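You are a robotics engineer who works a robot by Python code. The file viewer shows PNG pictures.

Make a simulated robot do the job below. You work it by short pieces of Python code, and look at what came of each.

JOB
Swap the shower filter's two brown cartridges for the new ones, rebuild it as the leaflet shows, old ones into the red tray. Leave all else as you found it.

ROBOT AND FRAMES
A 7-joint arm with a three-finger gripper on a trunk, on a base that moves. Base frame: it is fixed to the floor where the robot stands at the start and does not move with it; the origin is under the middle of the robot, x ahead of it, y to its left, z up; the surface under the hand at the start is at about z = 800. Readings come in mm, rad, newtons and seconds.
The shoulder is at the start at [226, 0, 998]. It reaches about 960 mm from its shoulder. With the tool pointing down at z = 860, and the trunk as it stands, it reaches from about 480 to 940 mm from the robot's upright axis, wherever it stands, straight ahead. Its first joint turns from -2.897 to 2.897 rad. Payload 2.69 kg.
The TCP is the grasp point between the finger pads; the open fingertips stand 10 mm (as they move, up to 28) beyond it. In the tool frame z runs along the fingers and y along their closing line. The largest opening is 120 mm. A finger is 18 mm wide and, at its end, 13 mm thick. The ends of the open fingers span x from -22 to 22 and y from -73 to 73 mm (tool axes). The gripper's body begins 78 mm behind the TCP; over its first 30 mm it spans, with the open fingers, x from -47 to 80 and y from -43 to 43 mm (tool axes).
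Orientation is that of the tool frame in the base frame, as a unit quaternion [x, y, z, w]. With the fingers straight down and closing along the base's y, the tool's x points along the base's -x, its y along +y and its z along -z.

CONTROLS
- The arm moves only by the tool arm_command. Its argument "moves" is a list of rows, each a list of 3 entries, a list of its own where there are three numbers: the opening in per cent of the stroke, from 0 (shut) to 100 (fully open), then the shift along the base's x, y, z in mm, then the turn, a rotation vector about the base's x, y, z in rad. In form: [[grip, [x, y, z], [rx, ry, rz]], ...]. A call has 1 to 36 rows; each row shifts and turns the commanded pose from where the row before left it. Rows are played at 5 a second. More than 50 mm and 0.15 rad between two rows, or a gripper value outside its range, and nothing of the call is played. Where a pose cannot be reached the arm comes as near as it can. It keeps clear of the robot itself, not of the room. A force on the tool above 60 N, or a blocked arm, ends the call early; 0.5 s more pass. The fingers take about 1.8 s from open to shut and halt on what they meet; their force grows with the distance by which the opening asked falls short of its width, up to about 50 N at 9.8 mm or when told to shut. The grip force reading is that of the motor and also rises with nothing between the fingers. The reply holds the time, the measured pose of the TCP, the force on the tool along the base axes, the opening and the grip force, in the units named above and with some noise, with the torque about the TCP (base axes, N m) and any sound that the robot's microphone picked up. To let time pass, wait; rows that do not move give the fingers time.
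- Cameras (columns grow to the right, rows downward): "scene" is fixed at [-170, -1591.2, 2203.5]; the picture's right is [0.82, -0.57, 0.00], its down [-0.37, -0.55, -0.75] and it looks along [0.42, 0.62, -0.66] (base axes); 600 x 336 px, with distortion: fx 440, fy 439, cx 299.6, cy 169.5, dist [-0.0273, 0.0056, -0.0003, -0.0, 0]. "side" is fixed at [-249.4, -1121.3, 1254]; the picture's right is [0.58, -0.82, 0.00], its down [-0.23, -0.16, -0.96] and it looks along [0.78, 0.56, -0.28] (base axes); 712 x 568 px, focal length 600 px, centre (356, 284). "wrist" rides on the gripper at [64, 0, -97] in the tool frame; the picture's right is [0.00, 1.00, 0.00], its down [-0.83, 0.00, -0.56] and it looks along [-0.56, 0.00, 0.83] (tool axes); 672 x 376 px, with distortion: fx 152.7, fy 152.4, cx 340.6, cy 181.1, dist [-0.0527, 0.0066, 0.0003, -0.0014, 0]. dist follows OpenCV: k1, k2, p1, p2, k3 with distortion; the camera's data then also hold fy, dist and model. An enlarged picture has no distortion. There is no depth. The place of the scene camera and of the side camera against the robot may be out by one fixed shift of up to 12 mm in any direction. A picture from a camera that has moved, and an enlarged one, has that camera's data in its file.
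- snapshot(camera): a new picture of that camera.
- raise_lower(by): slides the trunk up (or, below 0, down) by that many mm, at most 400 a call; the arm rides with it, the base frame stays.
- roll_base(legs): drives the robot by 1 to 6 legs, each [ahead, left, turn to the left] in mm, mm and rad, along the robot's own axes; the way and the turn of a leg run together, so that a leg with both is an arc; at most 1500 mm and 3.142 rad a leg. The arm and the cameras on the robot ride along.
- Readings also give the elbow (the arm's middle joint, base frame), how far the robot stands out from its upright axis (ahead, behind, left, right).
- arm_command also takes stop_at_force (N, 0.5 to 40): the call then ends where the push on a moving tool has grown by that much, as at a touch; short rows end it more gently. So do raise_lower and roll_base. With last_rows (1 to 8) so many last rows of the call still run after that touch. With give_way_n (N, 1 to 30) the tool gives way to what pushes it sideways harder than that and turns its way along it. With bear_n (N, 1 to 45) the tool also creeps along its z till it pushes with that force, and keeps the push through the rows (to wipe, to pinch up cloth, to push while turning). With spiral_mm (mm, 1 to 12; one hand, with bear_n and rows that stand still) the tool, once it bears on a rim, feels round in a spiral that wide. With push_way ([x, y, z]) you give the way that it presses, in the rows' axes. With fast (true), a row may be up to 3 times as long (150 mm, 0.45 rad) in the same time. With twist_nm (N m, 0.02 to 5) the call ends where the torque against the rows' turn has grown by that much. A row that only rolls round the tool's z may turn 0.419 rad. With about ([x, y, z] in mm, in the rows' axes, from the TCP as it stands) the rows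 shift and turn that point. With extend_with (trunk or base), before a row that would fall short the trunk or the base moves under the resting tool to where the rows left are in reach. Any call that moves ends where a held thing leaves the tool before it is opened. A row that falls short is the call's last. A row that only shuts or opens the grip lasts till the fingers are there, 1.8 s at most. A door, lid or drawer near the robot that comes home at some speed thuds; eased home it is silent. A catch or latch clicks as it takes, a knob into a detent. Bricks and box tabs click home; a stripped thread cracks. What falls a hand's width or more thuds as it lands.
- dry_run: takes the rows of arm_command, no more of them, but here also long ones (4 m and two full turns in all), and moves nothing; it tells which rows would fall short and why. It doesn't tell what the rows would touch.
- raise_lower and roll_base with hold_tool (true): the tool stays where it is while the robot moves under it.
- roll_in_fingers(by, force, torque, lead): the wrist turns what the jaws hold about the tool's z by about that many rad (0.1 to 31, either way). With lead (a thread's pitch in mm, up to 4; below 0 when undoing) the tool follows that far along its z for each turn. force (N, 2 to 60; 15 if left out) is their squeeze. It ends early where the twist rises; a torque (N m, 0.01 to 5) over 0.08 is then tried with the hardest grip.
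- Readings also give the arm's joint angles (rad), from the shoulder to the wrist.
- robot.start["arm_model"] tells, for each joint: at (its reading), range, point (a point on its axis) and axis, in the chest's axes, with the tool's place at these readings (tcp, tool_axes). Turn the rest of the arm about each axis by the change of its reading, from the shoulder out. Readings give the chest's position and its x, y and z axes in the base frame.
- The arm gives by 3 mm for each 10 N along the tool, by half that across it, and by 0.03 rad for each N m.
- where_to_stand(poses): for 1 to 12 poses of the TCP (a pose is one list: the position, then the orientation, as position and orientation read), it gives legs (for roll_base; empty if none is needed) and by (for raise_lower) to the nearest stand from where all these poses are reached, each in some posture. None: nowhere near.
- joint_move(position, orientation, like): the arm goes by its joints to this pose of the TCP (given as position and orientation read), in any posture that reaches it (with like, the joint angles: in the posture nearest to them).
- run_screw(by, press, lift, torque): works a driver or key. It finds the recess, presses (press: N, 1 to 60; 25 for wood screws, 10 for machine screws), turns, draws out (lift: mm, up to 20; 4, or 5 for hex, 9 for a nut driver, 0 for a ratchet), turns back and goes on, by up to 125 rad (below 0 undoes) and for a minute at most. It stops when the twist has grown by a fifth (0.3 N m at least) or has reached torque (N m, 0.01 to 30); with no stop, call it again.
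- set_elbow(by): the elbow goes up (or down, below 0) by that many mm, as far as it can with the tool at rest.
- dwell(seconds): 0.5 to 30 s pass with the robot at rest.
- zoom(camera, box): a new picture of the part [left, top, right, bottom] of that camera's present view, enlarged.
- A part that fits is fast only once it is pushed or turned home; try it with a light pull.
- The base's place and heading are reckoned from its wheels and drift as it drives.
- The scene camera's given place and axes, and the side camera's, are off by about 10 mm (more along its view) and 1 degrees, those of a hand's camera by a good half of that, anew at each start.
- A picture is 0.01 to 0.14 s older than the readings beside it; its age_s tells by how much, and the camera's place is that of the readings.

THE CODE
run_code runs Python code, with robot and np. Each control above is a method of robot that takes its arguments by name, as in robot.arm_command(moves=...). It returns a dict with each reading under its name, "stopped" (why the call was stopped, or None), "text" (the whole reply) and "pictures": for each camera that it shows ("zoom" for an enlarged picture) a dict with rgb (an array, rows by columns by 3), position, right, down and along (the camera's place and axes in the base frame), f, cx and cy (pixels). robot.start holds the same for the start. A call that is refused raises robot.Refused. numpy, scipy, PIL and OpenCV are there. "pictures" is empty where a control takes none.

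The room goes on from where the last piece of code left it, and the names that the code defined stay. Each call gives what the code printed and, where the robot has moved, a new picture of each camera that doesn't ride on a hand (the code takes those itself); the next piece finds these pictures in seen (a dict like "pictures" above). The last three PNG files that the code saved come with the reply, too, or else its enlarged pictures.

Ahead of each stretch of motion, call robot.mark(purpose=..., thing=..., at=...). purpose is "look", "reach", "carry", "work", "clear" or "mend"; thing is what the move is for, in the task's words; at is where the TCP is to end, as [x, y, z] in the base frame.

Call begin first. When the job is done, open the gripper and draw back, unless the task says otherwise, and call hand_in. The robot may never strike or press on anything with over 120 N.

Request:
begin()

```text
The code runs in /workdir/runs/start0.
time: 0.0
position: [435.8, -352.5, 999.0]
orientation: [0.001, 1.0, -0.001, 0.0]
ft_force: [-0.3, -0.4, -0.2]
ft_torque: [0.01, -0.01, 0.02]
finger_gap: 120.1
finger_force: 0.1
joint angles: [0.031, 1.826, 1.105, 1.908, 1.154, 1.902, 1.072]
elbow: [569.9, -41.9, 1104.1]
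trunk travel left (down, up): [-575.0, 38.0]
robot x, y, heading: [-0.7, 2.6, 0.002]
stands out: [640.0, 306.0, 306.0, 434.0]
chest position: [126.8, 0.1, 997.5]
chest axes: [[1.0, 0.0, 0.0], [0.0, 1.0, 0.0], [0.0, 0.0, 1.0]]
at 0 s; pictures: scene, side
```

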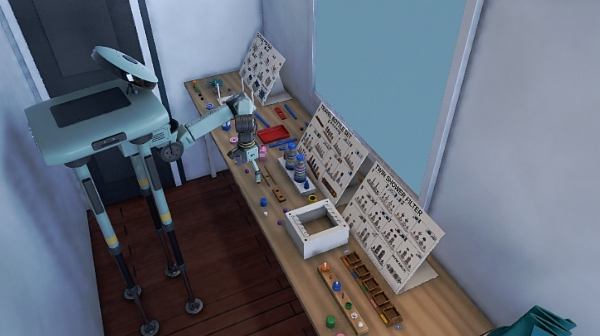

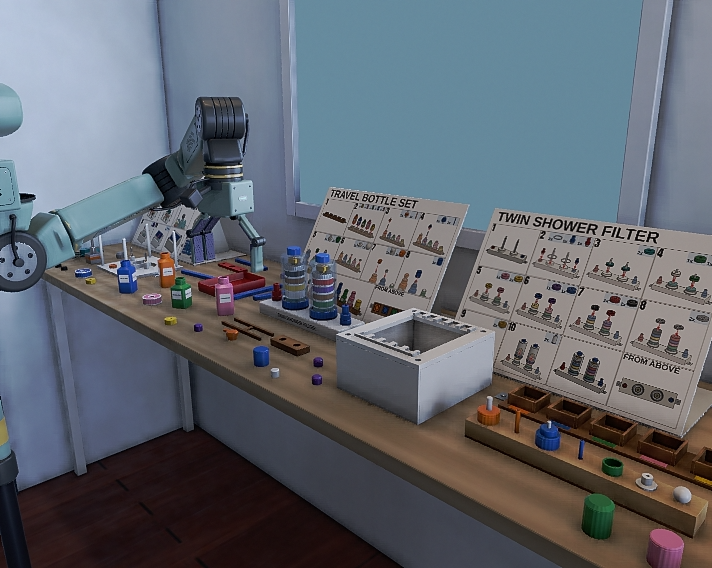

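```python
from PIL import Image
print(robot.start.keys())
print(robot.start['arm_model'])
def save(p,name):
    Image.fromarray(p['rgb']).save(name)
z=robot.zoom(camera='side',box=[460,195,712,440]); 
print({k:v for k,v in z['pictures']['zoom'].items() if k!='rgb'}, z['pictures']['zoom']['rgb'].shape)
save(z['pictures']['zoom'],'a.png')
z=robot.zoom(camera='side',box=[245,230,375,350]); save(z['pictures']['zoom'],'b.png')
z=robot.snapshot(camera='wrist'); save(z['pictures']['wrist'],'c.png')
print({k:v for k,v in z['pictures']['wrist'].items() if k!='rgb'})
```

```text
dict_keys(['stopped', 'text', 'time', 'position', 'orientation', 'ft_force', 'ft_torque', 'finger_gap', 'finger_force', 'joint angles', 'elbow', 'trunk travel left (down, up)', 'robot x, y, heading', 'stands out', 'chest position', 'chest axes', 'pictures', 'arm_model'])
{'at': [0.03176, 1.82649, 1.10532, 1.90695, 1.15436, 1.90311, 1.07163], 'range': [[-2.86234, 2.86234], [-1.15192, 2.16421], [-2.56563, 2.56563], [0.03491, 2.56563], [-2.86234, 2.86234], [-2.00713, 2.00713], [-3.00197, 3.00197]], 'point': [[100.0, 0.0, 100.0], [100.0, 0.0, 0.0], [204.4, -3.3, 27.3], [443.1, -42.5, 106.4], [421.5, -149.4, 157.4], [310.6, -352.5, 237.4], [310.6, -352.5, 167.4]], 'axis': [[0.0, 0.0, -1.0], [-0.0318, -0.9995, 0.0], [0.967, -0.0308, 0.2529], [0.2116, -0.4557, -0.8646], [-0.4529, -0.8296, 0.3265], [0.8776, -0.4793, -0.0005], [-0.0005, -0.0001, -1.0]], 'slides': [False, False, False, False, False, False, False], 'tcp': [310.5, -352.5, 2.0], 'tool_axes': [[-1.0, 0.0007, 0.0005], [0.0007, 1.0, -0.0001], [-0.0005, -0.0001, -1.0]]}
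{'position': array([ -249.4, -1121.3,  1254. ]), 'right': array([ 0.5788, -0.8154,  0.    ]), 'down': array([-0.227 , -0.1612, -0.9605]), 'along': array([ 0.7832,  0.556 , -0.2784]), 'f': 1389.9, 'cx': -113.3, 'cy': 206.3, 'age_s': 0.116} (568, 712, 3)
{'position': array([ 374.4, -352.9, 1097. ]), 'right': array([-0.0054,  1.    ,  0.001 ]), 'down': array([0.8309, 0.0039, 0.5564]), 'along': array([ 0.5564,  0.0038, -0.8309]), 'f': 152.7, 'cx': 340.6, 'cy': 181.1, 'fy': 152.4, 'dist': array([-0.0527,  0.0066,  0.0003, -0.0014,  0.    ]), 'model': 'radial', 'age_s': 0.031}
at 0 s; pictures: a.png, b.png, c.png
```

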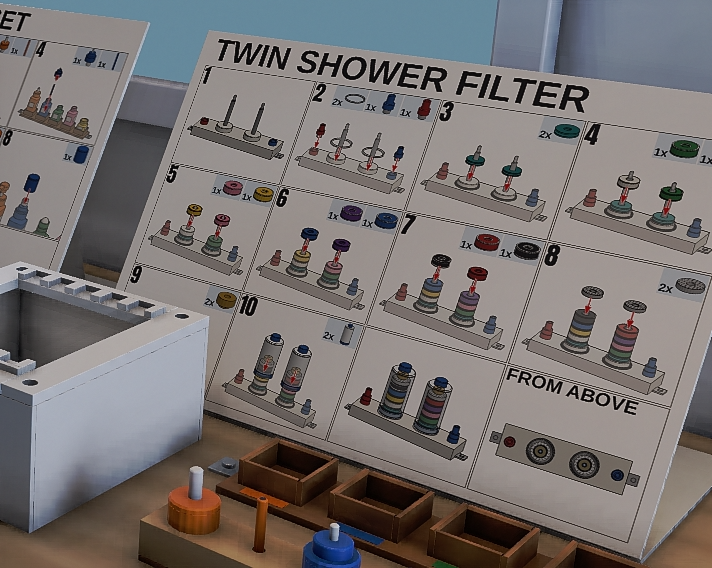

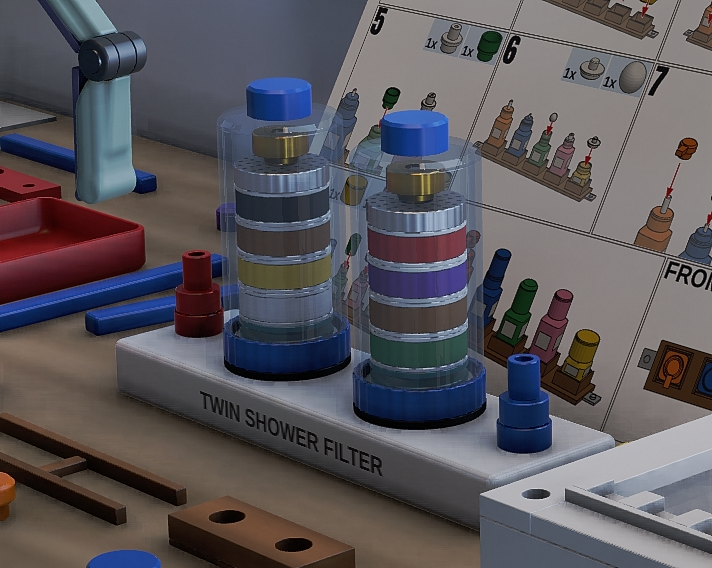

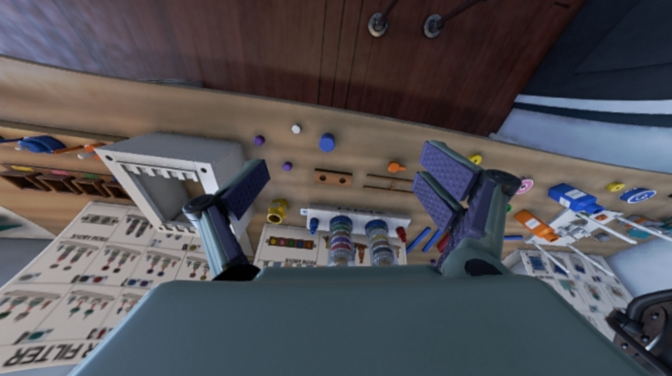

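```python
def Z(cam,box,name):
    z=robot.zoom(camera=cam,box=box); p=z['pictures']['zoom']; save(p,name); return p
Z('side',[480,215,600,310],'a.png')
Z('side',[585,225,712,325],'b.png')
Z('side',[470,265,590,360],'c.png')
```

```text
at 0 s; pictures: a.png, b.png, c.png
```

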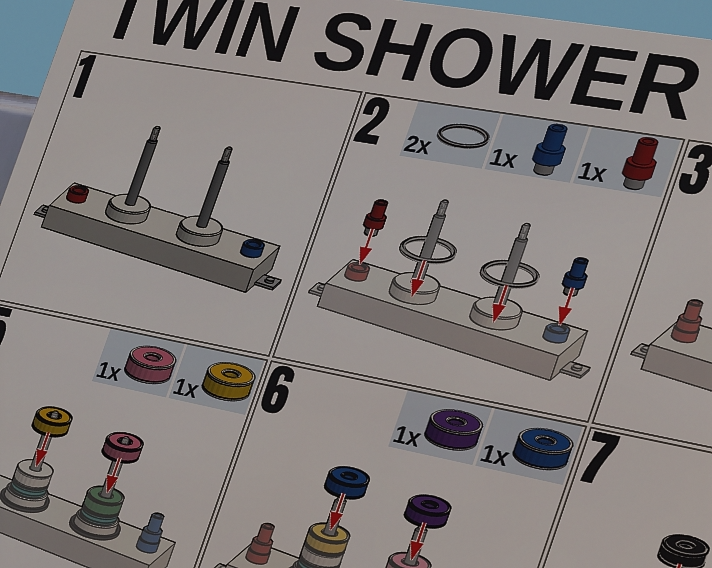

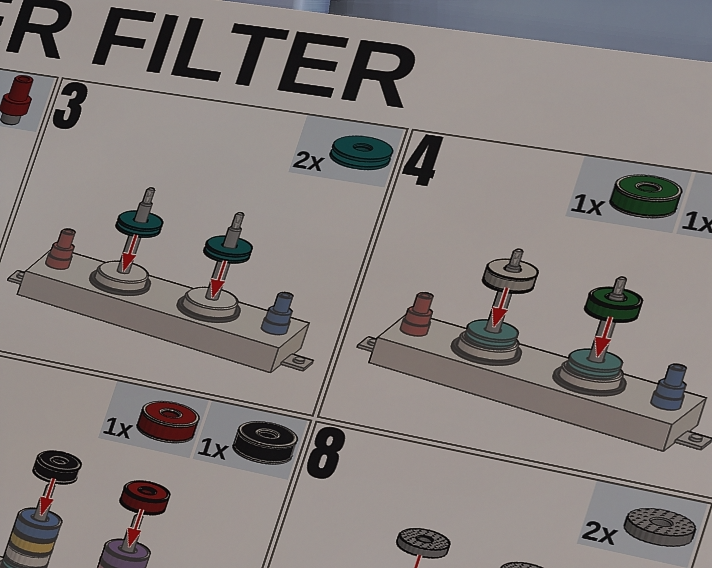

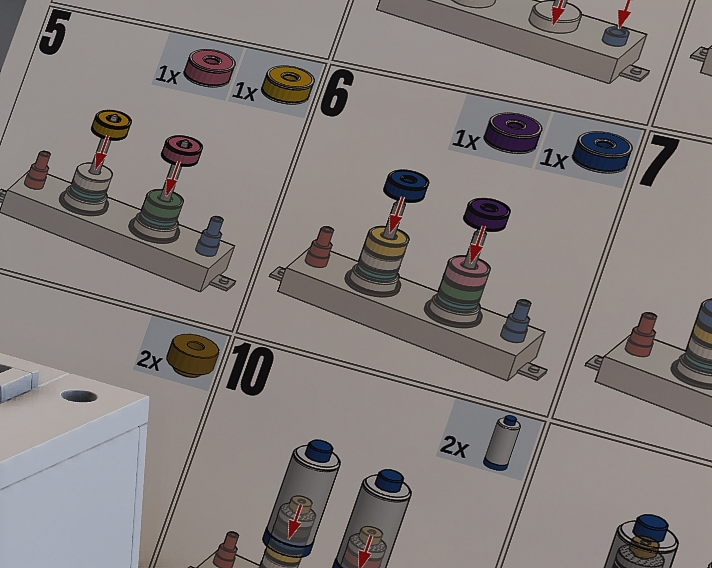

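```python
Z('side',[575,275,705,375],'a.png')
Z('side',[490,310,620,410],'b.png')
Z('scene',[340,155,450,295],'c.png')
```

```text
at 0 s; pictures: a.png, b.png, c.png
```

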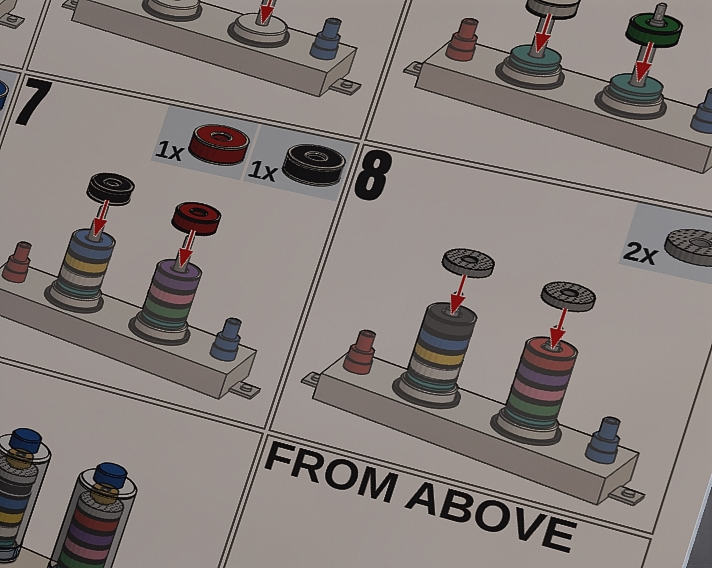

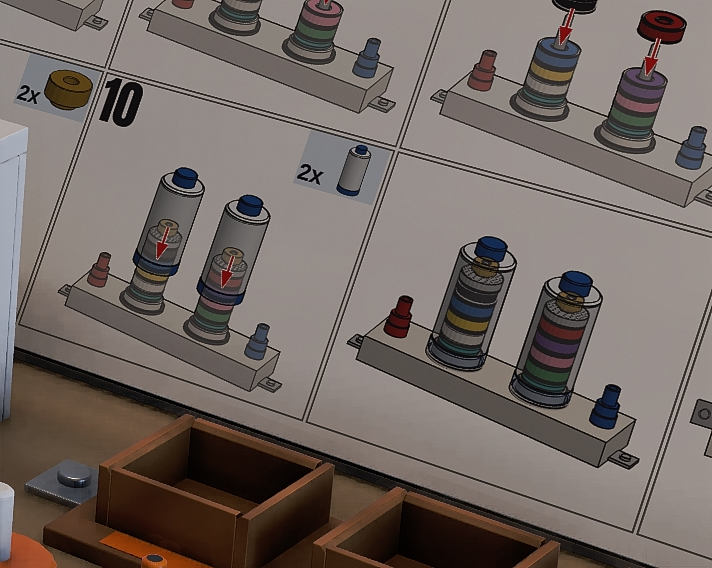

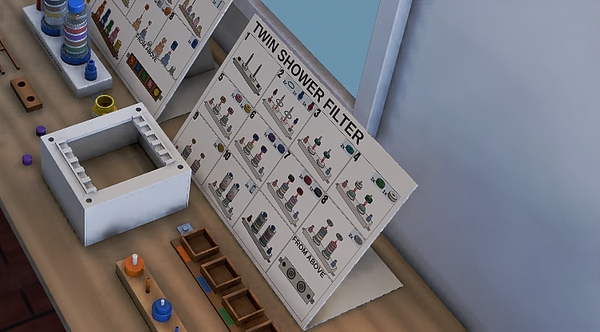

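```python
Z('side',[40,215,200,340],'a.png')
Z('side',[130,245,290,370],'b.png')
Z('scene',[180,60,340,210],'c.png')
```

```text
at 0 s; pictures: a.png, b.png, c.png
```

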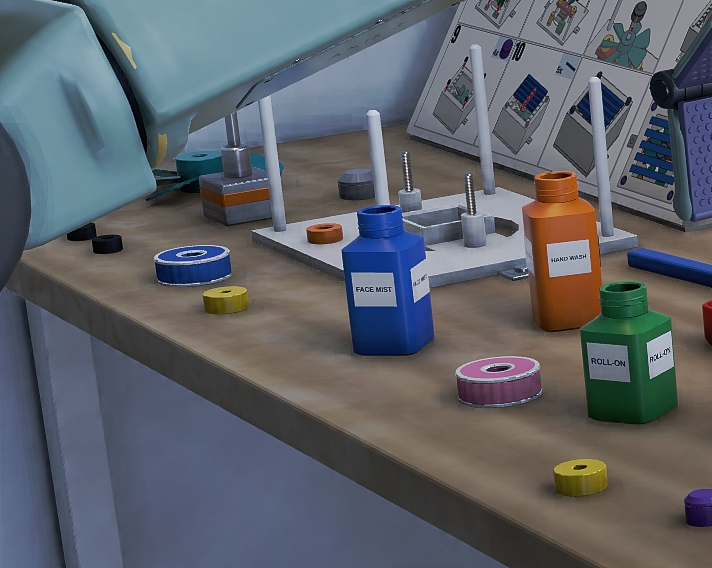

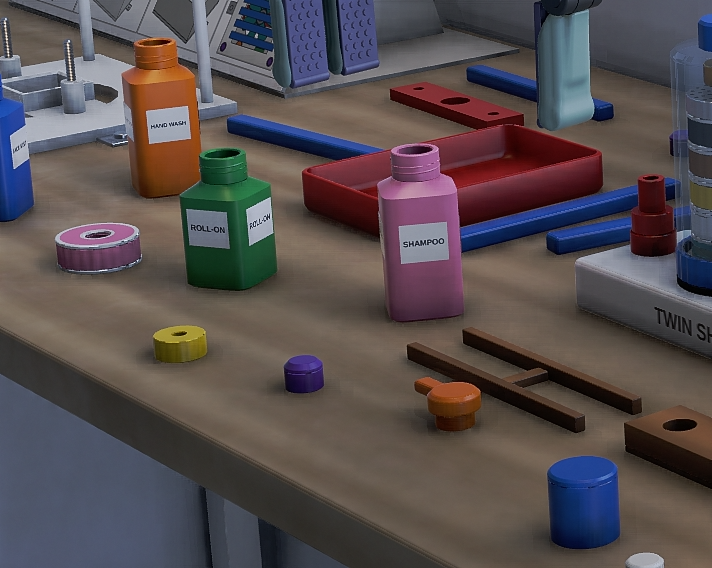

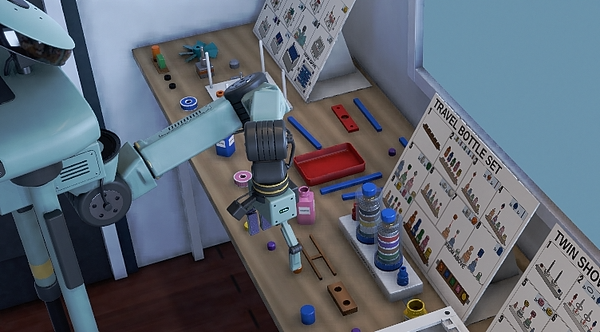

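```python
Z('scene',[235,135,345,235],'a.png')
Z('scene',[215,95,315,175],'b.png')
Z('scene',[180,65,270,135],'c.png')
```

```text
at 0 s; pictures: a.png, b.png, c.png
```

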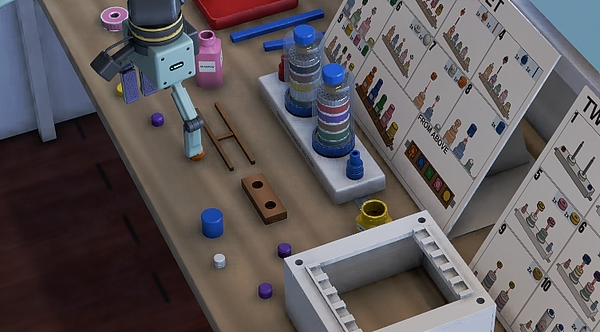

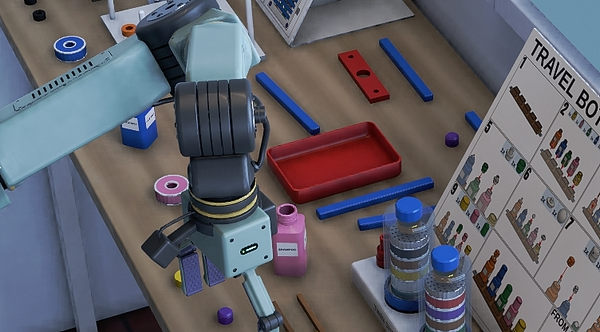

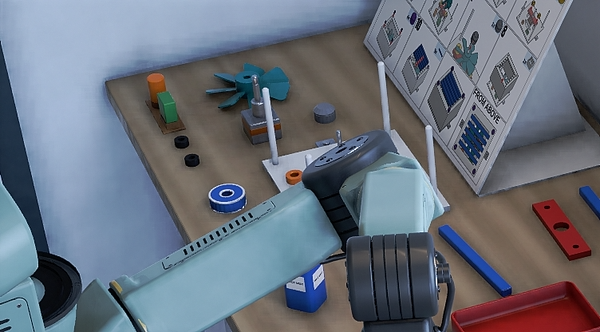

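```python
import cv2, pickle
from scipy.spatial.transform import Rotation as Rot
np.set_printoptions(precision=1,suppress=True)
def ray(p,u,v):
    f=p['f']; fy=p.get('fy',f)
    if 'dist' in p and p['dist'] is not None:
        K=np.array([[f,0,p['cx']],[0,fy,p['cy']],[0,0,1.]])
        x,y=cv2.undistortPointsIter(np.array([[[u,v]]],float),K,np.array(p['dist'],float),None,None,(3,100,1e-9))[0,0]
    else:
        x,y=(u-p['cx'])/f,(v-p['cy'])/fy
    d=x*np.array(p['right'])+y*np.array(p['down'])+np.array(p['along'])
    return np.array(p['position'],float), d/np.linalg.norm(d)
def onz(p,u,v,z):
    o,d=ray(p,u,v); return o+d*(z-o[2])/d[2]
def proj(p,X):
    X=np.atleast_2d(np.array(X,float))-np.array(p['position'])
    x=X@np.array(p['right']);y=X@np.array(p['down']);z=X@np.array(p['along'])
    x=x/z;y=y/z
    if 'dist' in p and p['dist'] is not None:
        k1,k2,p1,p2,k3=p['dist']; r2=x*x+y*y; g=1+k1*r2+k2*r2**2+k3*r2**3
        x,y=x*g+2*p1*x*y+p2*(r2+2*x*x), y*g+p1*(r2+2*y*y)+2*p2*x*y
    return np.stack([p['f']*x+p['cx'],p.get('fy',p['f'])*y+p['cy']],-1)
def tri(*obs):
    A=np.zeros((3,3));b=np.zeros(3);rs=[]
    for p,u,v in obs:
        o,d=ray(p,u,v);M=np.eye(3)-np.outer(d,d);A+=M;b+=M@o;rs.append((o,M))
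    X=np.linalg.solve(A,b)
    return X,[round(float(np.linalg.norm(M@(X-o))),1) for o,M in rs]
w0a=Z('wrist',[270,150,440,280],'a.png')
w0b=Z('wrist',[225,105,425,225],'b.png')
w0c=Z('wrist',[460,140,672,260],'c.png')
print({k:v for k,v in w0a.items() if k!='rgb'})
```

```text
{'position': array([ 374.4, -352.9, 1097. ]), 'right': array([-0.,  1.,  0.]), 'down': array([0.8, 0. , 0.6]), 'along': array([ 0.6,  0. , -0.8]), 'f': 425.0, 'cx': 292.1, 'cy': 88.9, 'age_s': 0.031}
at 0 s; pictures: a.png, b.png, c.png
```

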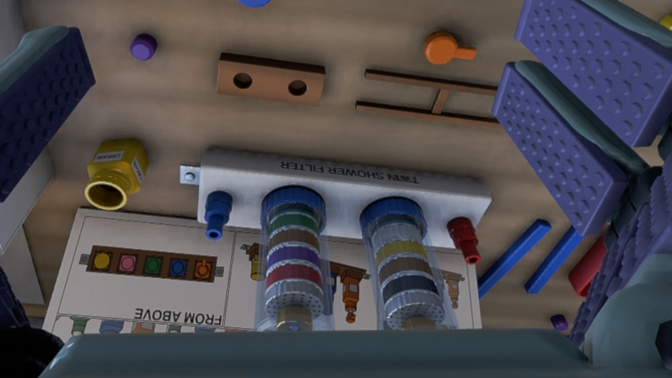

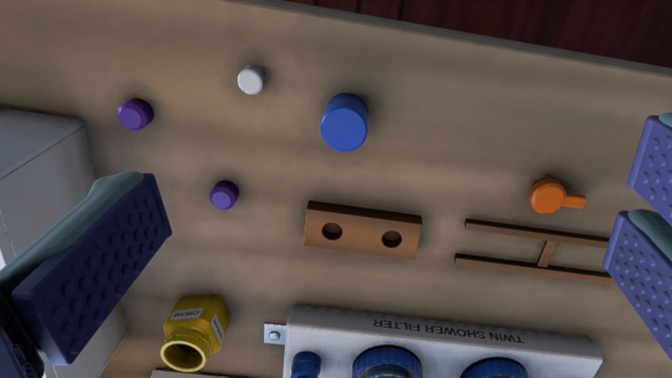

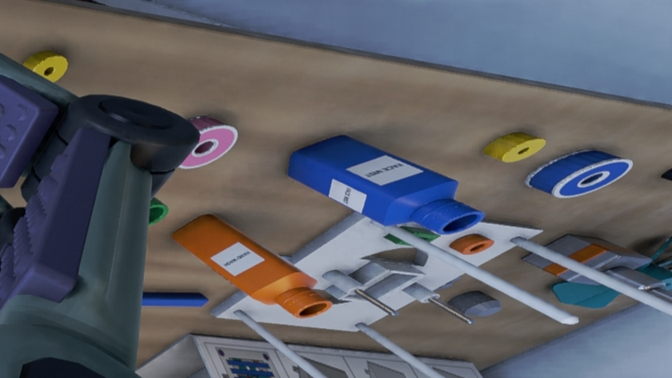

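```python
np.set_printoptions(precision=3,suppress=True)
s1=Z('side',[262,238,362,338],'a.png')
c1=Z('scene',[268,135,328,205],'b.png')
s2=Z('side',[275,240,345,300],'c.png')
for p in (s1,c1,s2): print({k:v for k,v in p.items() if k!='rgb'})
```

```text
{'position': array([ -249.4, -1121.3,  1254. ]), 'right': array([ 0.579, -0.815,  0.   ]), 'down': array([-0.227, -0.161, -0.961]), 'along': array([ 0.783,  0.556, -0.278]), 'f': 3405.2, 'cx': 605.9, 'cy': 261.3, 'age_s': 0.116}
{'position': array([ -170. , -1591.2,  2203.5]), 'right': array([ 0.825, -0.565,  0.   ]), 'down': array([-0.375, -0.547, -0.749]), 'along': array([ 0.423,  0.618, -0.663]), 'f': 2080.9, 'cx': 307.4, 'cy': 163.5, 'age_s': 0.119}
{'position': array([ -249.4, -1121.3,  1254. ]), 'right': array([ 0.579, -0.815,  0.   ]), 'down': array([-0.227, -0.161, -0.961]), 'along': array([ 0.783,  0.556, -0.278]), 'f': 5675.4, 'cx': 791.5, 'cy': 416.5, 'age_s': 0.116}
at 0 s; pictures: a.png, b.png, c.png
```

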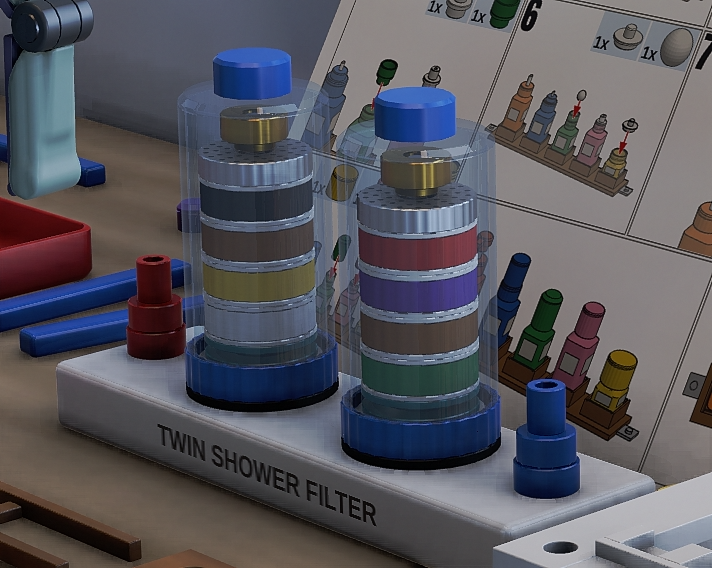

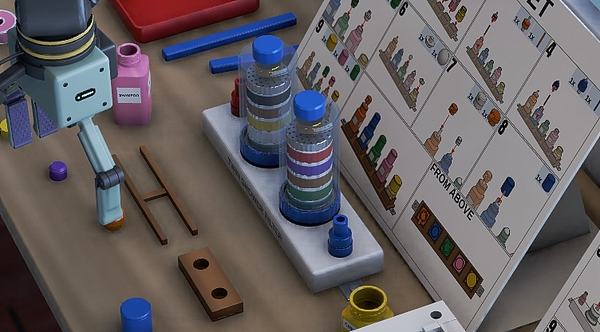

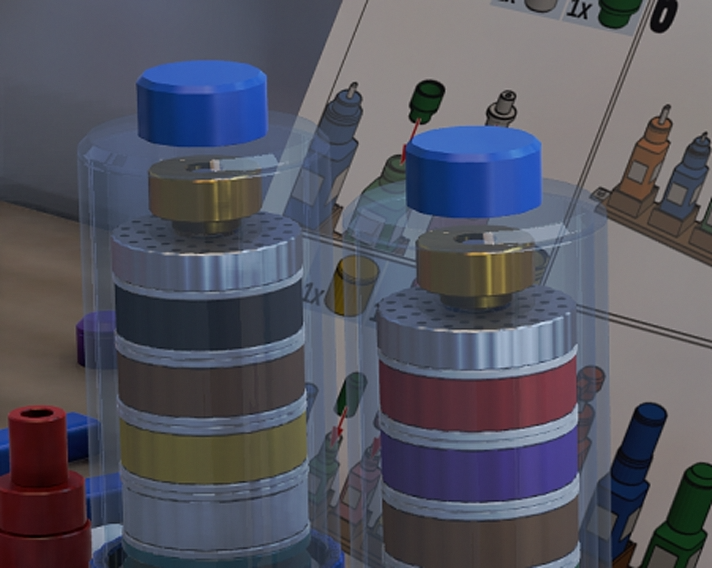

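```python
np.set_printoptions(precision=1,suppress=True)
print('capL',tri((s1,252,56),(c1,268,43)))
print('capR',tri((s1,415,96),(c1,309,99)))
print('noz blue',tri((s1,546,384),(c1,340,219)),tri((s1,546,384),(w0a,214,235)),tri((c1,340,219),(w0a,214,235)))
print('noz red',tri((s1,153,259),(w0a,473,260)))
s3=Z('side',[205,310,345,400],'a.png')
c3=Z('scene',[240,160,310,230],'b.png')
s4=Z('side',[60,250,180,330],'c.png')
```

```text
capL (array([ 680.9, -292.3,  977.3]), [6.3, 6.3])
capR (array([ 665.6, -382.4,  977.3]), [5.8, 5.8])
noz blue (array([ 652.5, -450.4,  886.2]), [4.7, 4.7]) (array([ 693.1, -421.5,  862.2]), [6.0, 6.0]) (array([ 672.4, -419.1,  863.6]), [6.2, 6.2])
noz red (array([ 739.4, -182.1,  857.3]), [8.7, 8.7])
at 0 s; pictures: a.png, b.png, c.png
```

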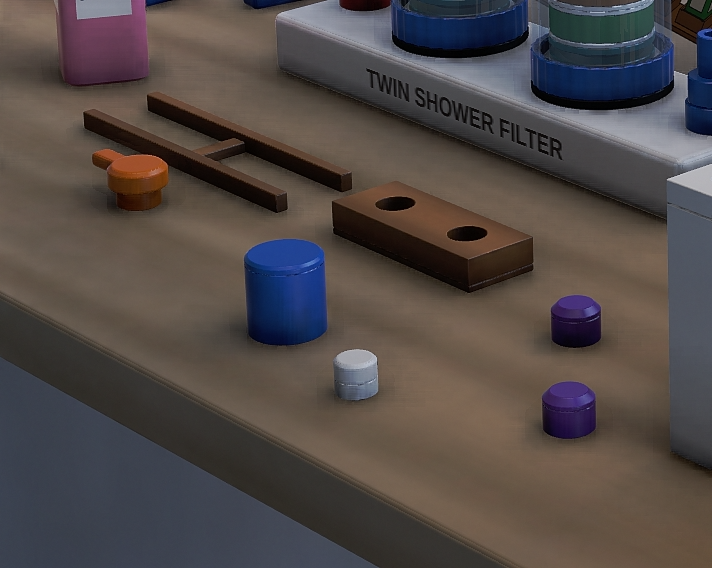

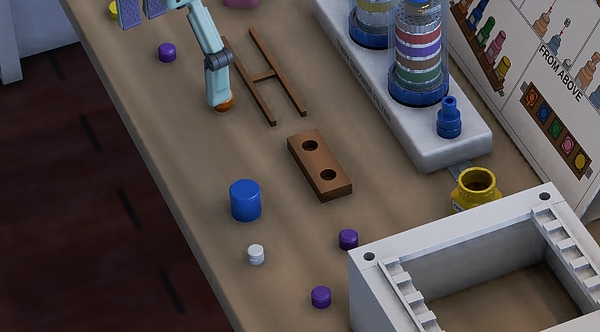

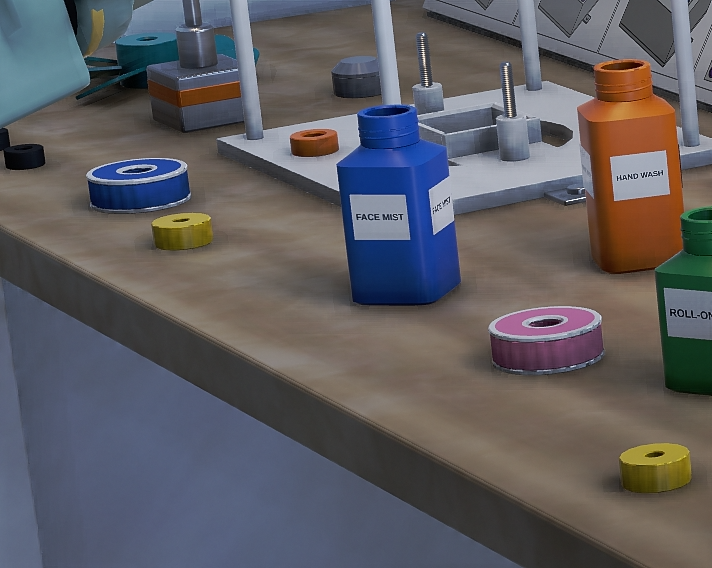

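```python
s5=Z('side',[175,180,295,290],'a.png')
c5=Z('scene',[205,95,305,185],'b.png')
c6=Z('scene',[215,125,285,195],'c.png')
```

```text
at 0 s; pictures: a.png, b.png, c.png
```

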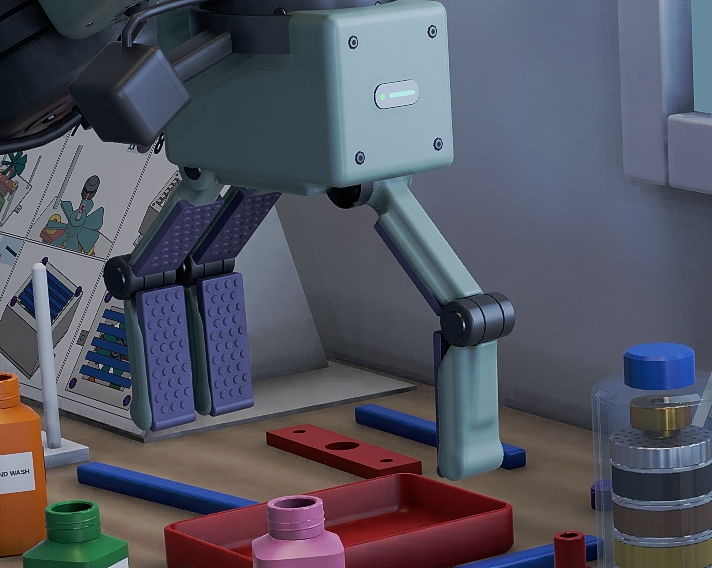

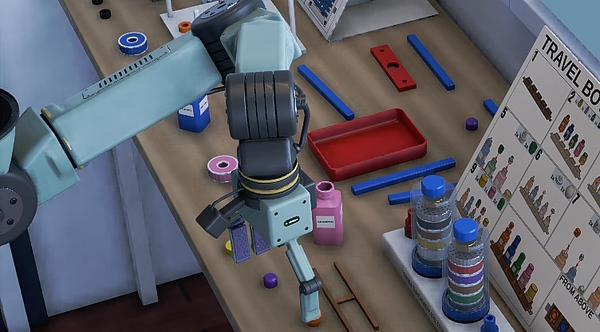

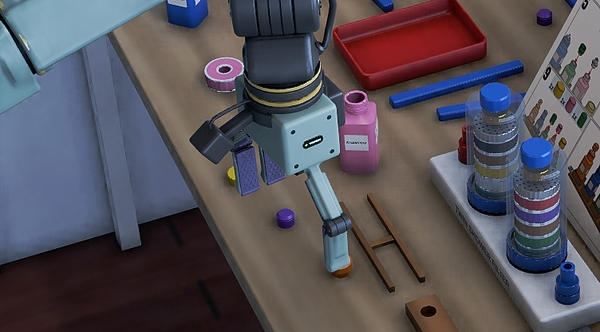

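```python
from scipy.optimize import least_squares
def camname(p):
    P=np.array(p['position'])
    if abs(P[1]+1121.3)<1: return 'side'
    if abs(P[1]+1591.2)<1: return 'scene'
    return 'wrist'
CAL={'side':np.zeros(6),'scene':np.zeros(6),'wrist':np.zeros(6)}
def corr(p,cal=None):
    cal=cal or CAL
    c=cal[camname(p)]
    R=np.stack([p['right'],p['down'],p['along']],1).astype(float)
    u,_,vt=np.linalg.svd(R);R=u@vt
    q=dict(p); q['position']=np.array(p['position'])+R@c[:3]
    R2=R@Rot.from_rotvec(c[3:]).as_matrix()
    q['right'],q['down'],q['along']=R2.T
    return q
OBS={
'bluecap':[(s3,285,254),(c3,245,190),(w0b,344,130)],
'white':[(s3,356,357),(c3,255,250),(w0b,249,81)],
'pur1':[(s3,569,390),(c3,321,292),(w0b,132,116)],
'pur2':[(s3,576,303),(c3,348,234),(w0b,222,197),(w0a,142,49)],
'h1':[(s3,395,203),(c3,310,146),(w0b,392,239),(w0a,297,88)],
'h2':[(s3,467,233),(c3,328,175),(w0b,332,231),(w0a,243,81)],
'orcap':[(s3,138,164),(w0b,547,197)],
'nozb':[(s1,546,384),(c3,449,101),(w0a,214,235),(c6,568,266)],
'nozr':[(s1,153,259),(w0a,473,260)],
'capL':[(s1,252,56),(c1,268,43),(c6,495,92)],
'capR':[(s1,415,96),(c1,309,99),(c6,537,147)],
'newblue':[(s4,138,169),(w0c,593,179),(c5,132,40)],
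'newpink':[(s4,546,321),(w0c,205,148),(c6,224,69)],
'y1':[(s4,655,454),(w0c,48,69)],
'y2':[(s4,182,219),(w0c,524,150)],
'bbot':[(s4,387,110),(w0c,461,222)],
'obot':[(s4,622,65),(w0c,313,309)],
'oring':[(s4,314,134),(w0c,478,245)],
'ybot':[(c3,476,179),(w0a,106,195)],
'pbot':[(s5,294,502),(c6,356,97)],
'redbar':[(s5,341,446),(c5,393,64)],
'scr1':[(s5,353,42),(c6,293,132)],'scr2':[(s5,433,31),(c6,328,118)],'scr3':[(s5,360,158),(c6,297,167)],'scr4':[(s5,439,144),(c6,332,152)],
'pad1':[(s5,173,426),(c6,250,190)],'pad2':[(s5,233,411),(c6,275,181)],'thumb':[(s5,470,474),(c6,340,268)],
}
PRI={'pad1':([422.8,-292.5,989.5],1.5),'pad2':([448.8,-292.5,989.5],1.5),'thumb':([435.8,-419,989],2.0)}
ZP={}
def BA(verbose=True):
    names=list(OBS); X0=np.array([tri(*[(corr(p),u,v) for p,u,v in OBS[n]])[0] if len(OBS[n])>1 else PRI[n][0] for n in names])
    cs=['side','scene','wrist']
    sig={'side':[8,8,12,.015,.015,.015],'scene':[8,8,12,.015,.015,.015],'wrist':[3,3,4,.008,.008,.008]}
    def res(x,detail=False):
        cal={c:x[6*i:6*i+6] for i,c in enumerate(cs)}; X=x[18:].reshape(-1,3); r=[];cache={};D={}
        for c in cs: r+=list(cal[c]/np.array(sig[c]))
        for n,Xn in zip(names,X):
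            D[n]=[]
            for p,u,v in OBS[n]:
                if id(p) not in cache: cache[id(p)]=corr(p,cal)
                q=cache[id(p)]; e=proj(q,Xn)[0]-[u,v]
                dist=np.linalg.norm(Xn-q['position']); mmpp=dist/q['f']
                s=np.hypot(1.2*mmpp,0.5 if camname(p)=='wrist' else 0.3)/mmpp
                r+=list(e/s); D[n].append(round(float(np.linalg.norm(e)*mmpp),1))
            if n in PRI: r+=list((Xn-PRI[n][0])/PRI[n][1])
            if n in ZP: r.append((Xn[2]-ZP[n][0])/ZP[n][1])
        return D if detail else np.array(r)
    x0=np.concatenate([np.concatenate([CAL[c] for c in cs]),X0.ravel()])
    s=least_squares(res,x0,loss='soft_l1',x_scale='jac')
    for i,c in enumerate(cs): CAL[c]=s.x[6*i:6*i+6]; print(c,CAL[c][:3],np.degrees(CAL[c][3:]).round(2).tolist())
    D=res(s.x,True); P=dict(zip(names,s.x[18:].reshape(-1,3)))
    if verbose:
        for n in names: print(n,P[n],D[n])
    return P
P=BA()
```

```text
side [ 1.2  3.1 -1.7] [-0.06, -0.57, -0.45]
scene [ 0.1 -0.1  6.3] [0.2, 0.22, -0.04]
wrist [-4.1  1.6  0.7] [0.11, -0.43, 0.28]
bluecap [ 474.9 -382.9  828.7] [0.2, 0.3, 0.4]
white [ 450.4 -440.2  812.7] [0.0, 0.1, 0.2]
pur1 [ 472.  -517.4  813.5] [0.1, 0.0, 0.5]
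pur2 [ 530.  -472.3  813.4] [0.4, 0.7, 0.8, 1.1]
h1 [ 563.9 -353.8  813.5] [0.3, 0.4, 0.3, 0.7]
h2 [ 556.9 -397.1  813.7] [0.1, 0.3, 0.3, 0.6]
orcap [ 528.1 -247.4  816.4] [0.1, 0.3]
nozb [ 676.7 -424.4  867.6] [0.0, 0.7, 0.5, 0.2]
nozr [ 713.9 -197.   865.9] [0.0, 0.2]
capL [ 702.5 -263.8  961.3] [0.0, 0.7, 0.8]
capR [ 687.6 -356.4  961.8] [0.1, 0.6, 0.3]
newblue [618.4 457.  812. ] [0.1, 0.3, 0.3]
newpink [583.7  94.6 813.2] [0.2, 0.5, 0.2]
y1 [513.6 -67.3 809.8] [0.0, 0.0]
y2 [590.2 373.2 807.7] [0.2, 0.5]
bbot [600.8 218.4 879.9] [0.3, 0.7]
obot [691.8 178.8 888.6] [0.2, 0.7]
oring [697.8 435.6 816.1] [0.0, 0.1]
ybot [ 644.3 -512.5  853.7] [0.2, 0.3]
pbot [ 633.9 -108.3  884. ] [0.1, 0.6]
redbar [924.9 183.1 803.7] [0.0, 0.1]
scr1 [ 418.9 -395.  1129. ] [0.0, 0.0]
scr2 [ 451.7 -396.5 1129.4] [0.1, 0.6]
scr3 [ 418.6 -395.9 1092.7] [0.1, 0.5]
scr4 [ 452.4 -396.3 1093. ] [0.0, 0.1]
pad1 [ 422.5 -291.3  989.2] [0.2, 1.5]
pad2 [ 448.3 -292.2  989.4] [0.1, 1.2]
thumb [ 436.6 -420.4  989.6] [0.2, 2.3]
at 0 s; pictures: none, as the robot has not moved
```

```python
Z('side',[482,228,540,272],'a.png')
Z('scene',[340,200,385,245],'b.png')
Z('side',[495,325,560,385],'c.png')
```

```text
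at 0 s; pictures: a.png, b.png, c.png
```

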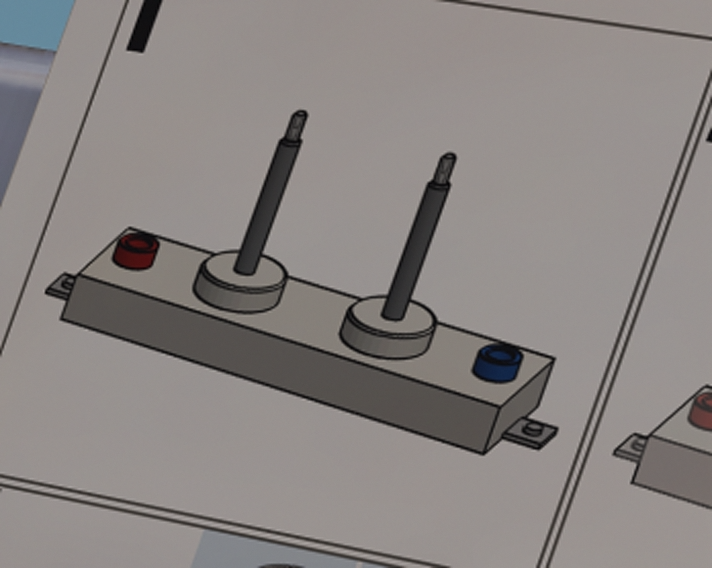

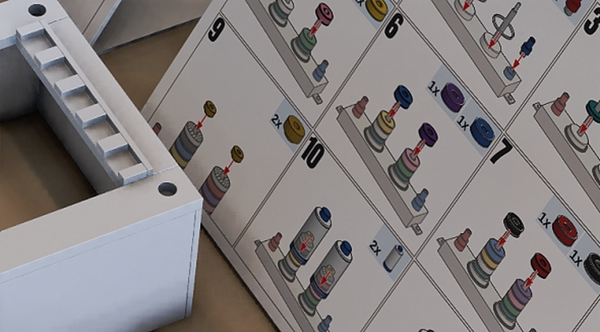

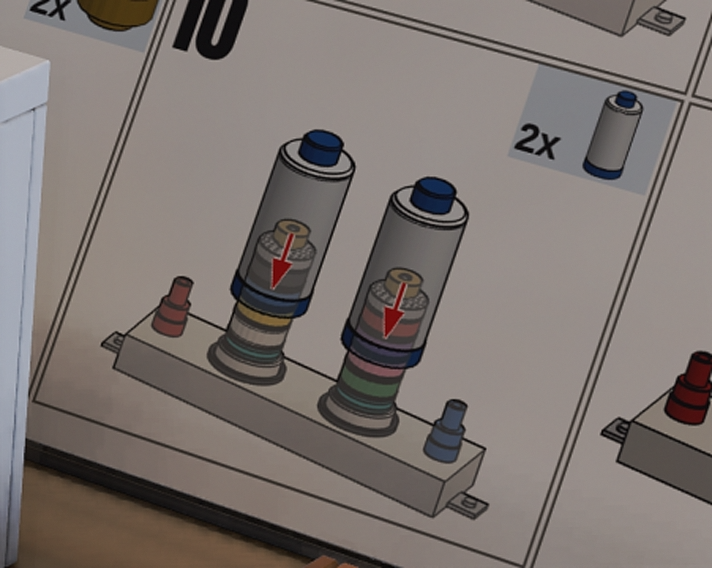

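```python
def ortho(p,x0,x1,y0,y1,z=800,s=1.0):
    # image: up=+x, left=+y
    xs=np.arange(x1,x0,-1/s); ys=np.arange(y1,y0,-1/s)
    X,Y=np.meshgrid(xs,ys,indexing='ij')
    uv=proj(corr(p),np.stack([X.ravel(),Y.ravel(),np.full(X.size,z)],1)).reshape(*X.shape,2).astype(np.float32)
    im=cv2.remap(p['rgb'],uv[...,0],uv[...,1],cv2.INTER_CUBIC)
    im=np.ascontiguousarray(im)
    for x in range(int(np.ceil(x0/50)*50),int(x1),50):
        r=int((x1-x)*s); cv2.line(im,(0,r),(im.shape[1],r),(255,255,0) if x%100==0 else (120,120,60),1); cv2.putText(im,str(x),(2,r-2),0,0.4,(255,255,255),1)
    for y in range(int(np.ceil(y0/50)*50),int(y1),50):
        c=int((y1-y)*s); cv2.line(im,(c,0),(c,im.shape[0]),(255,255,0) if y%100==0 else (120,120,60),1); cv2.putText(im,str(y),(c+2,12),0,0.4,(255,255,255),1)
    return im
c7=robot.zoom(camera='scene',box=[205,100,335,230])['pictures']['zoom']
s7=robot.zoom(camera='side',box=[110,230,390,420])['pictures']['zoom']
Image.fromarray(ortho(c7,380,1000,-620,250,s=1.3)).save('a.png')
Image.fromarray(ortho(s7,380,1000,-620,250,s=1.3)).save('b.png')
w7=robot.snapshot(camera='wrist')['pictures']['wrist']
Image.fromarray(ortho(w7,380,1000,-620,250,s=1.3)).save('c.png')
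```

```text
at 0 s; pictures: a.png, b.png, c.png
```

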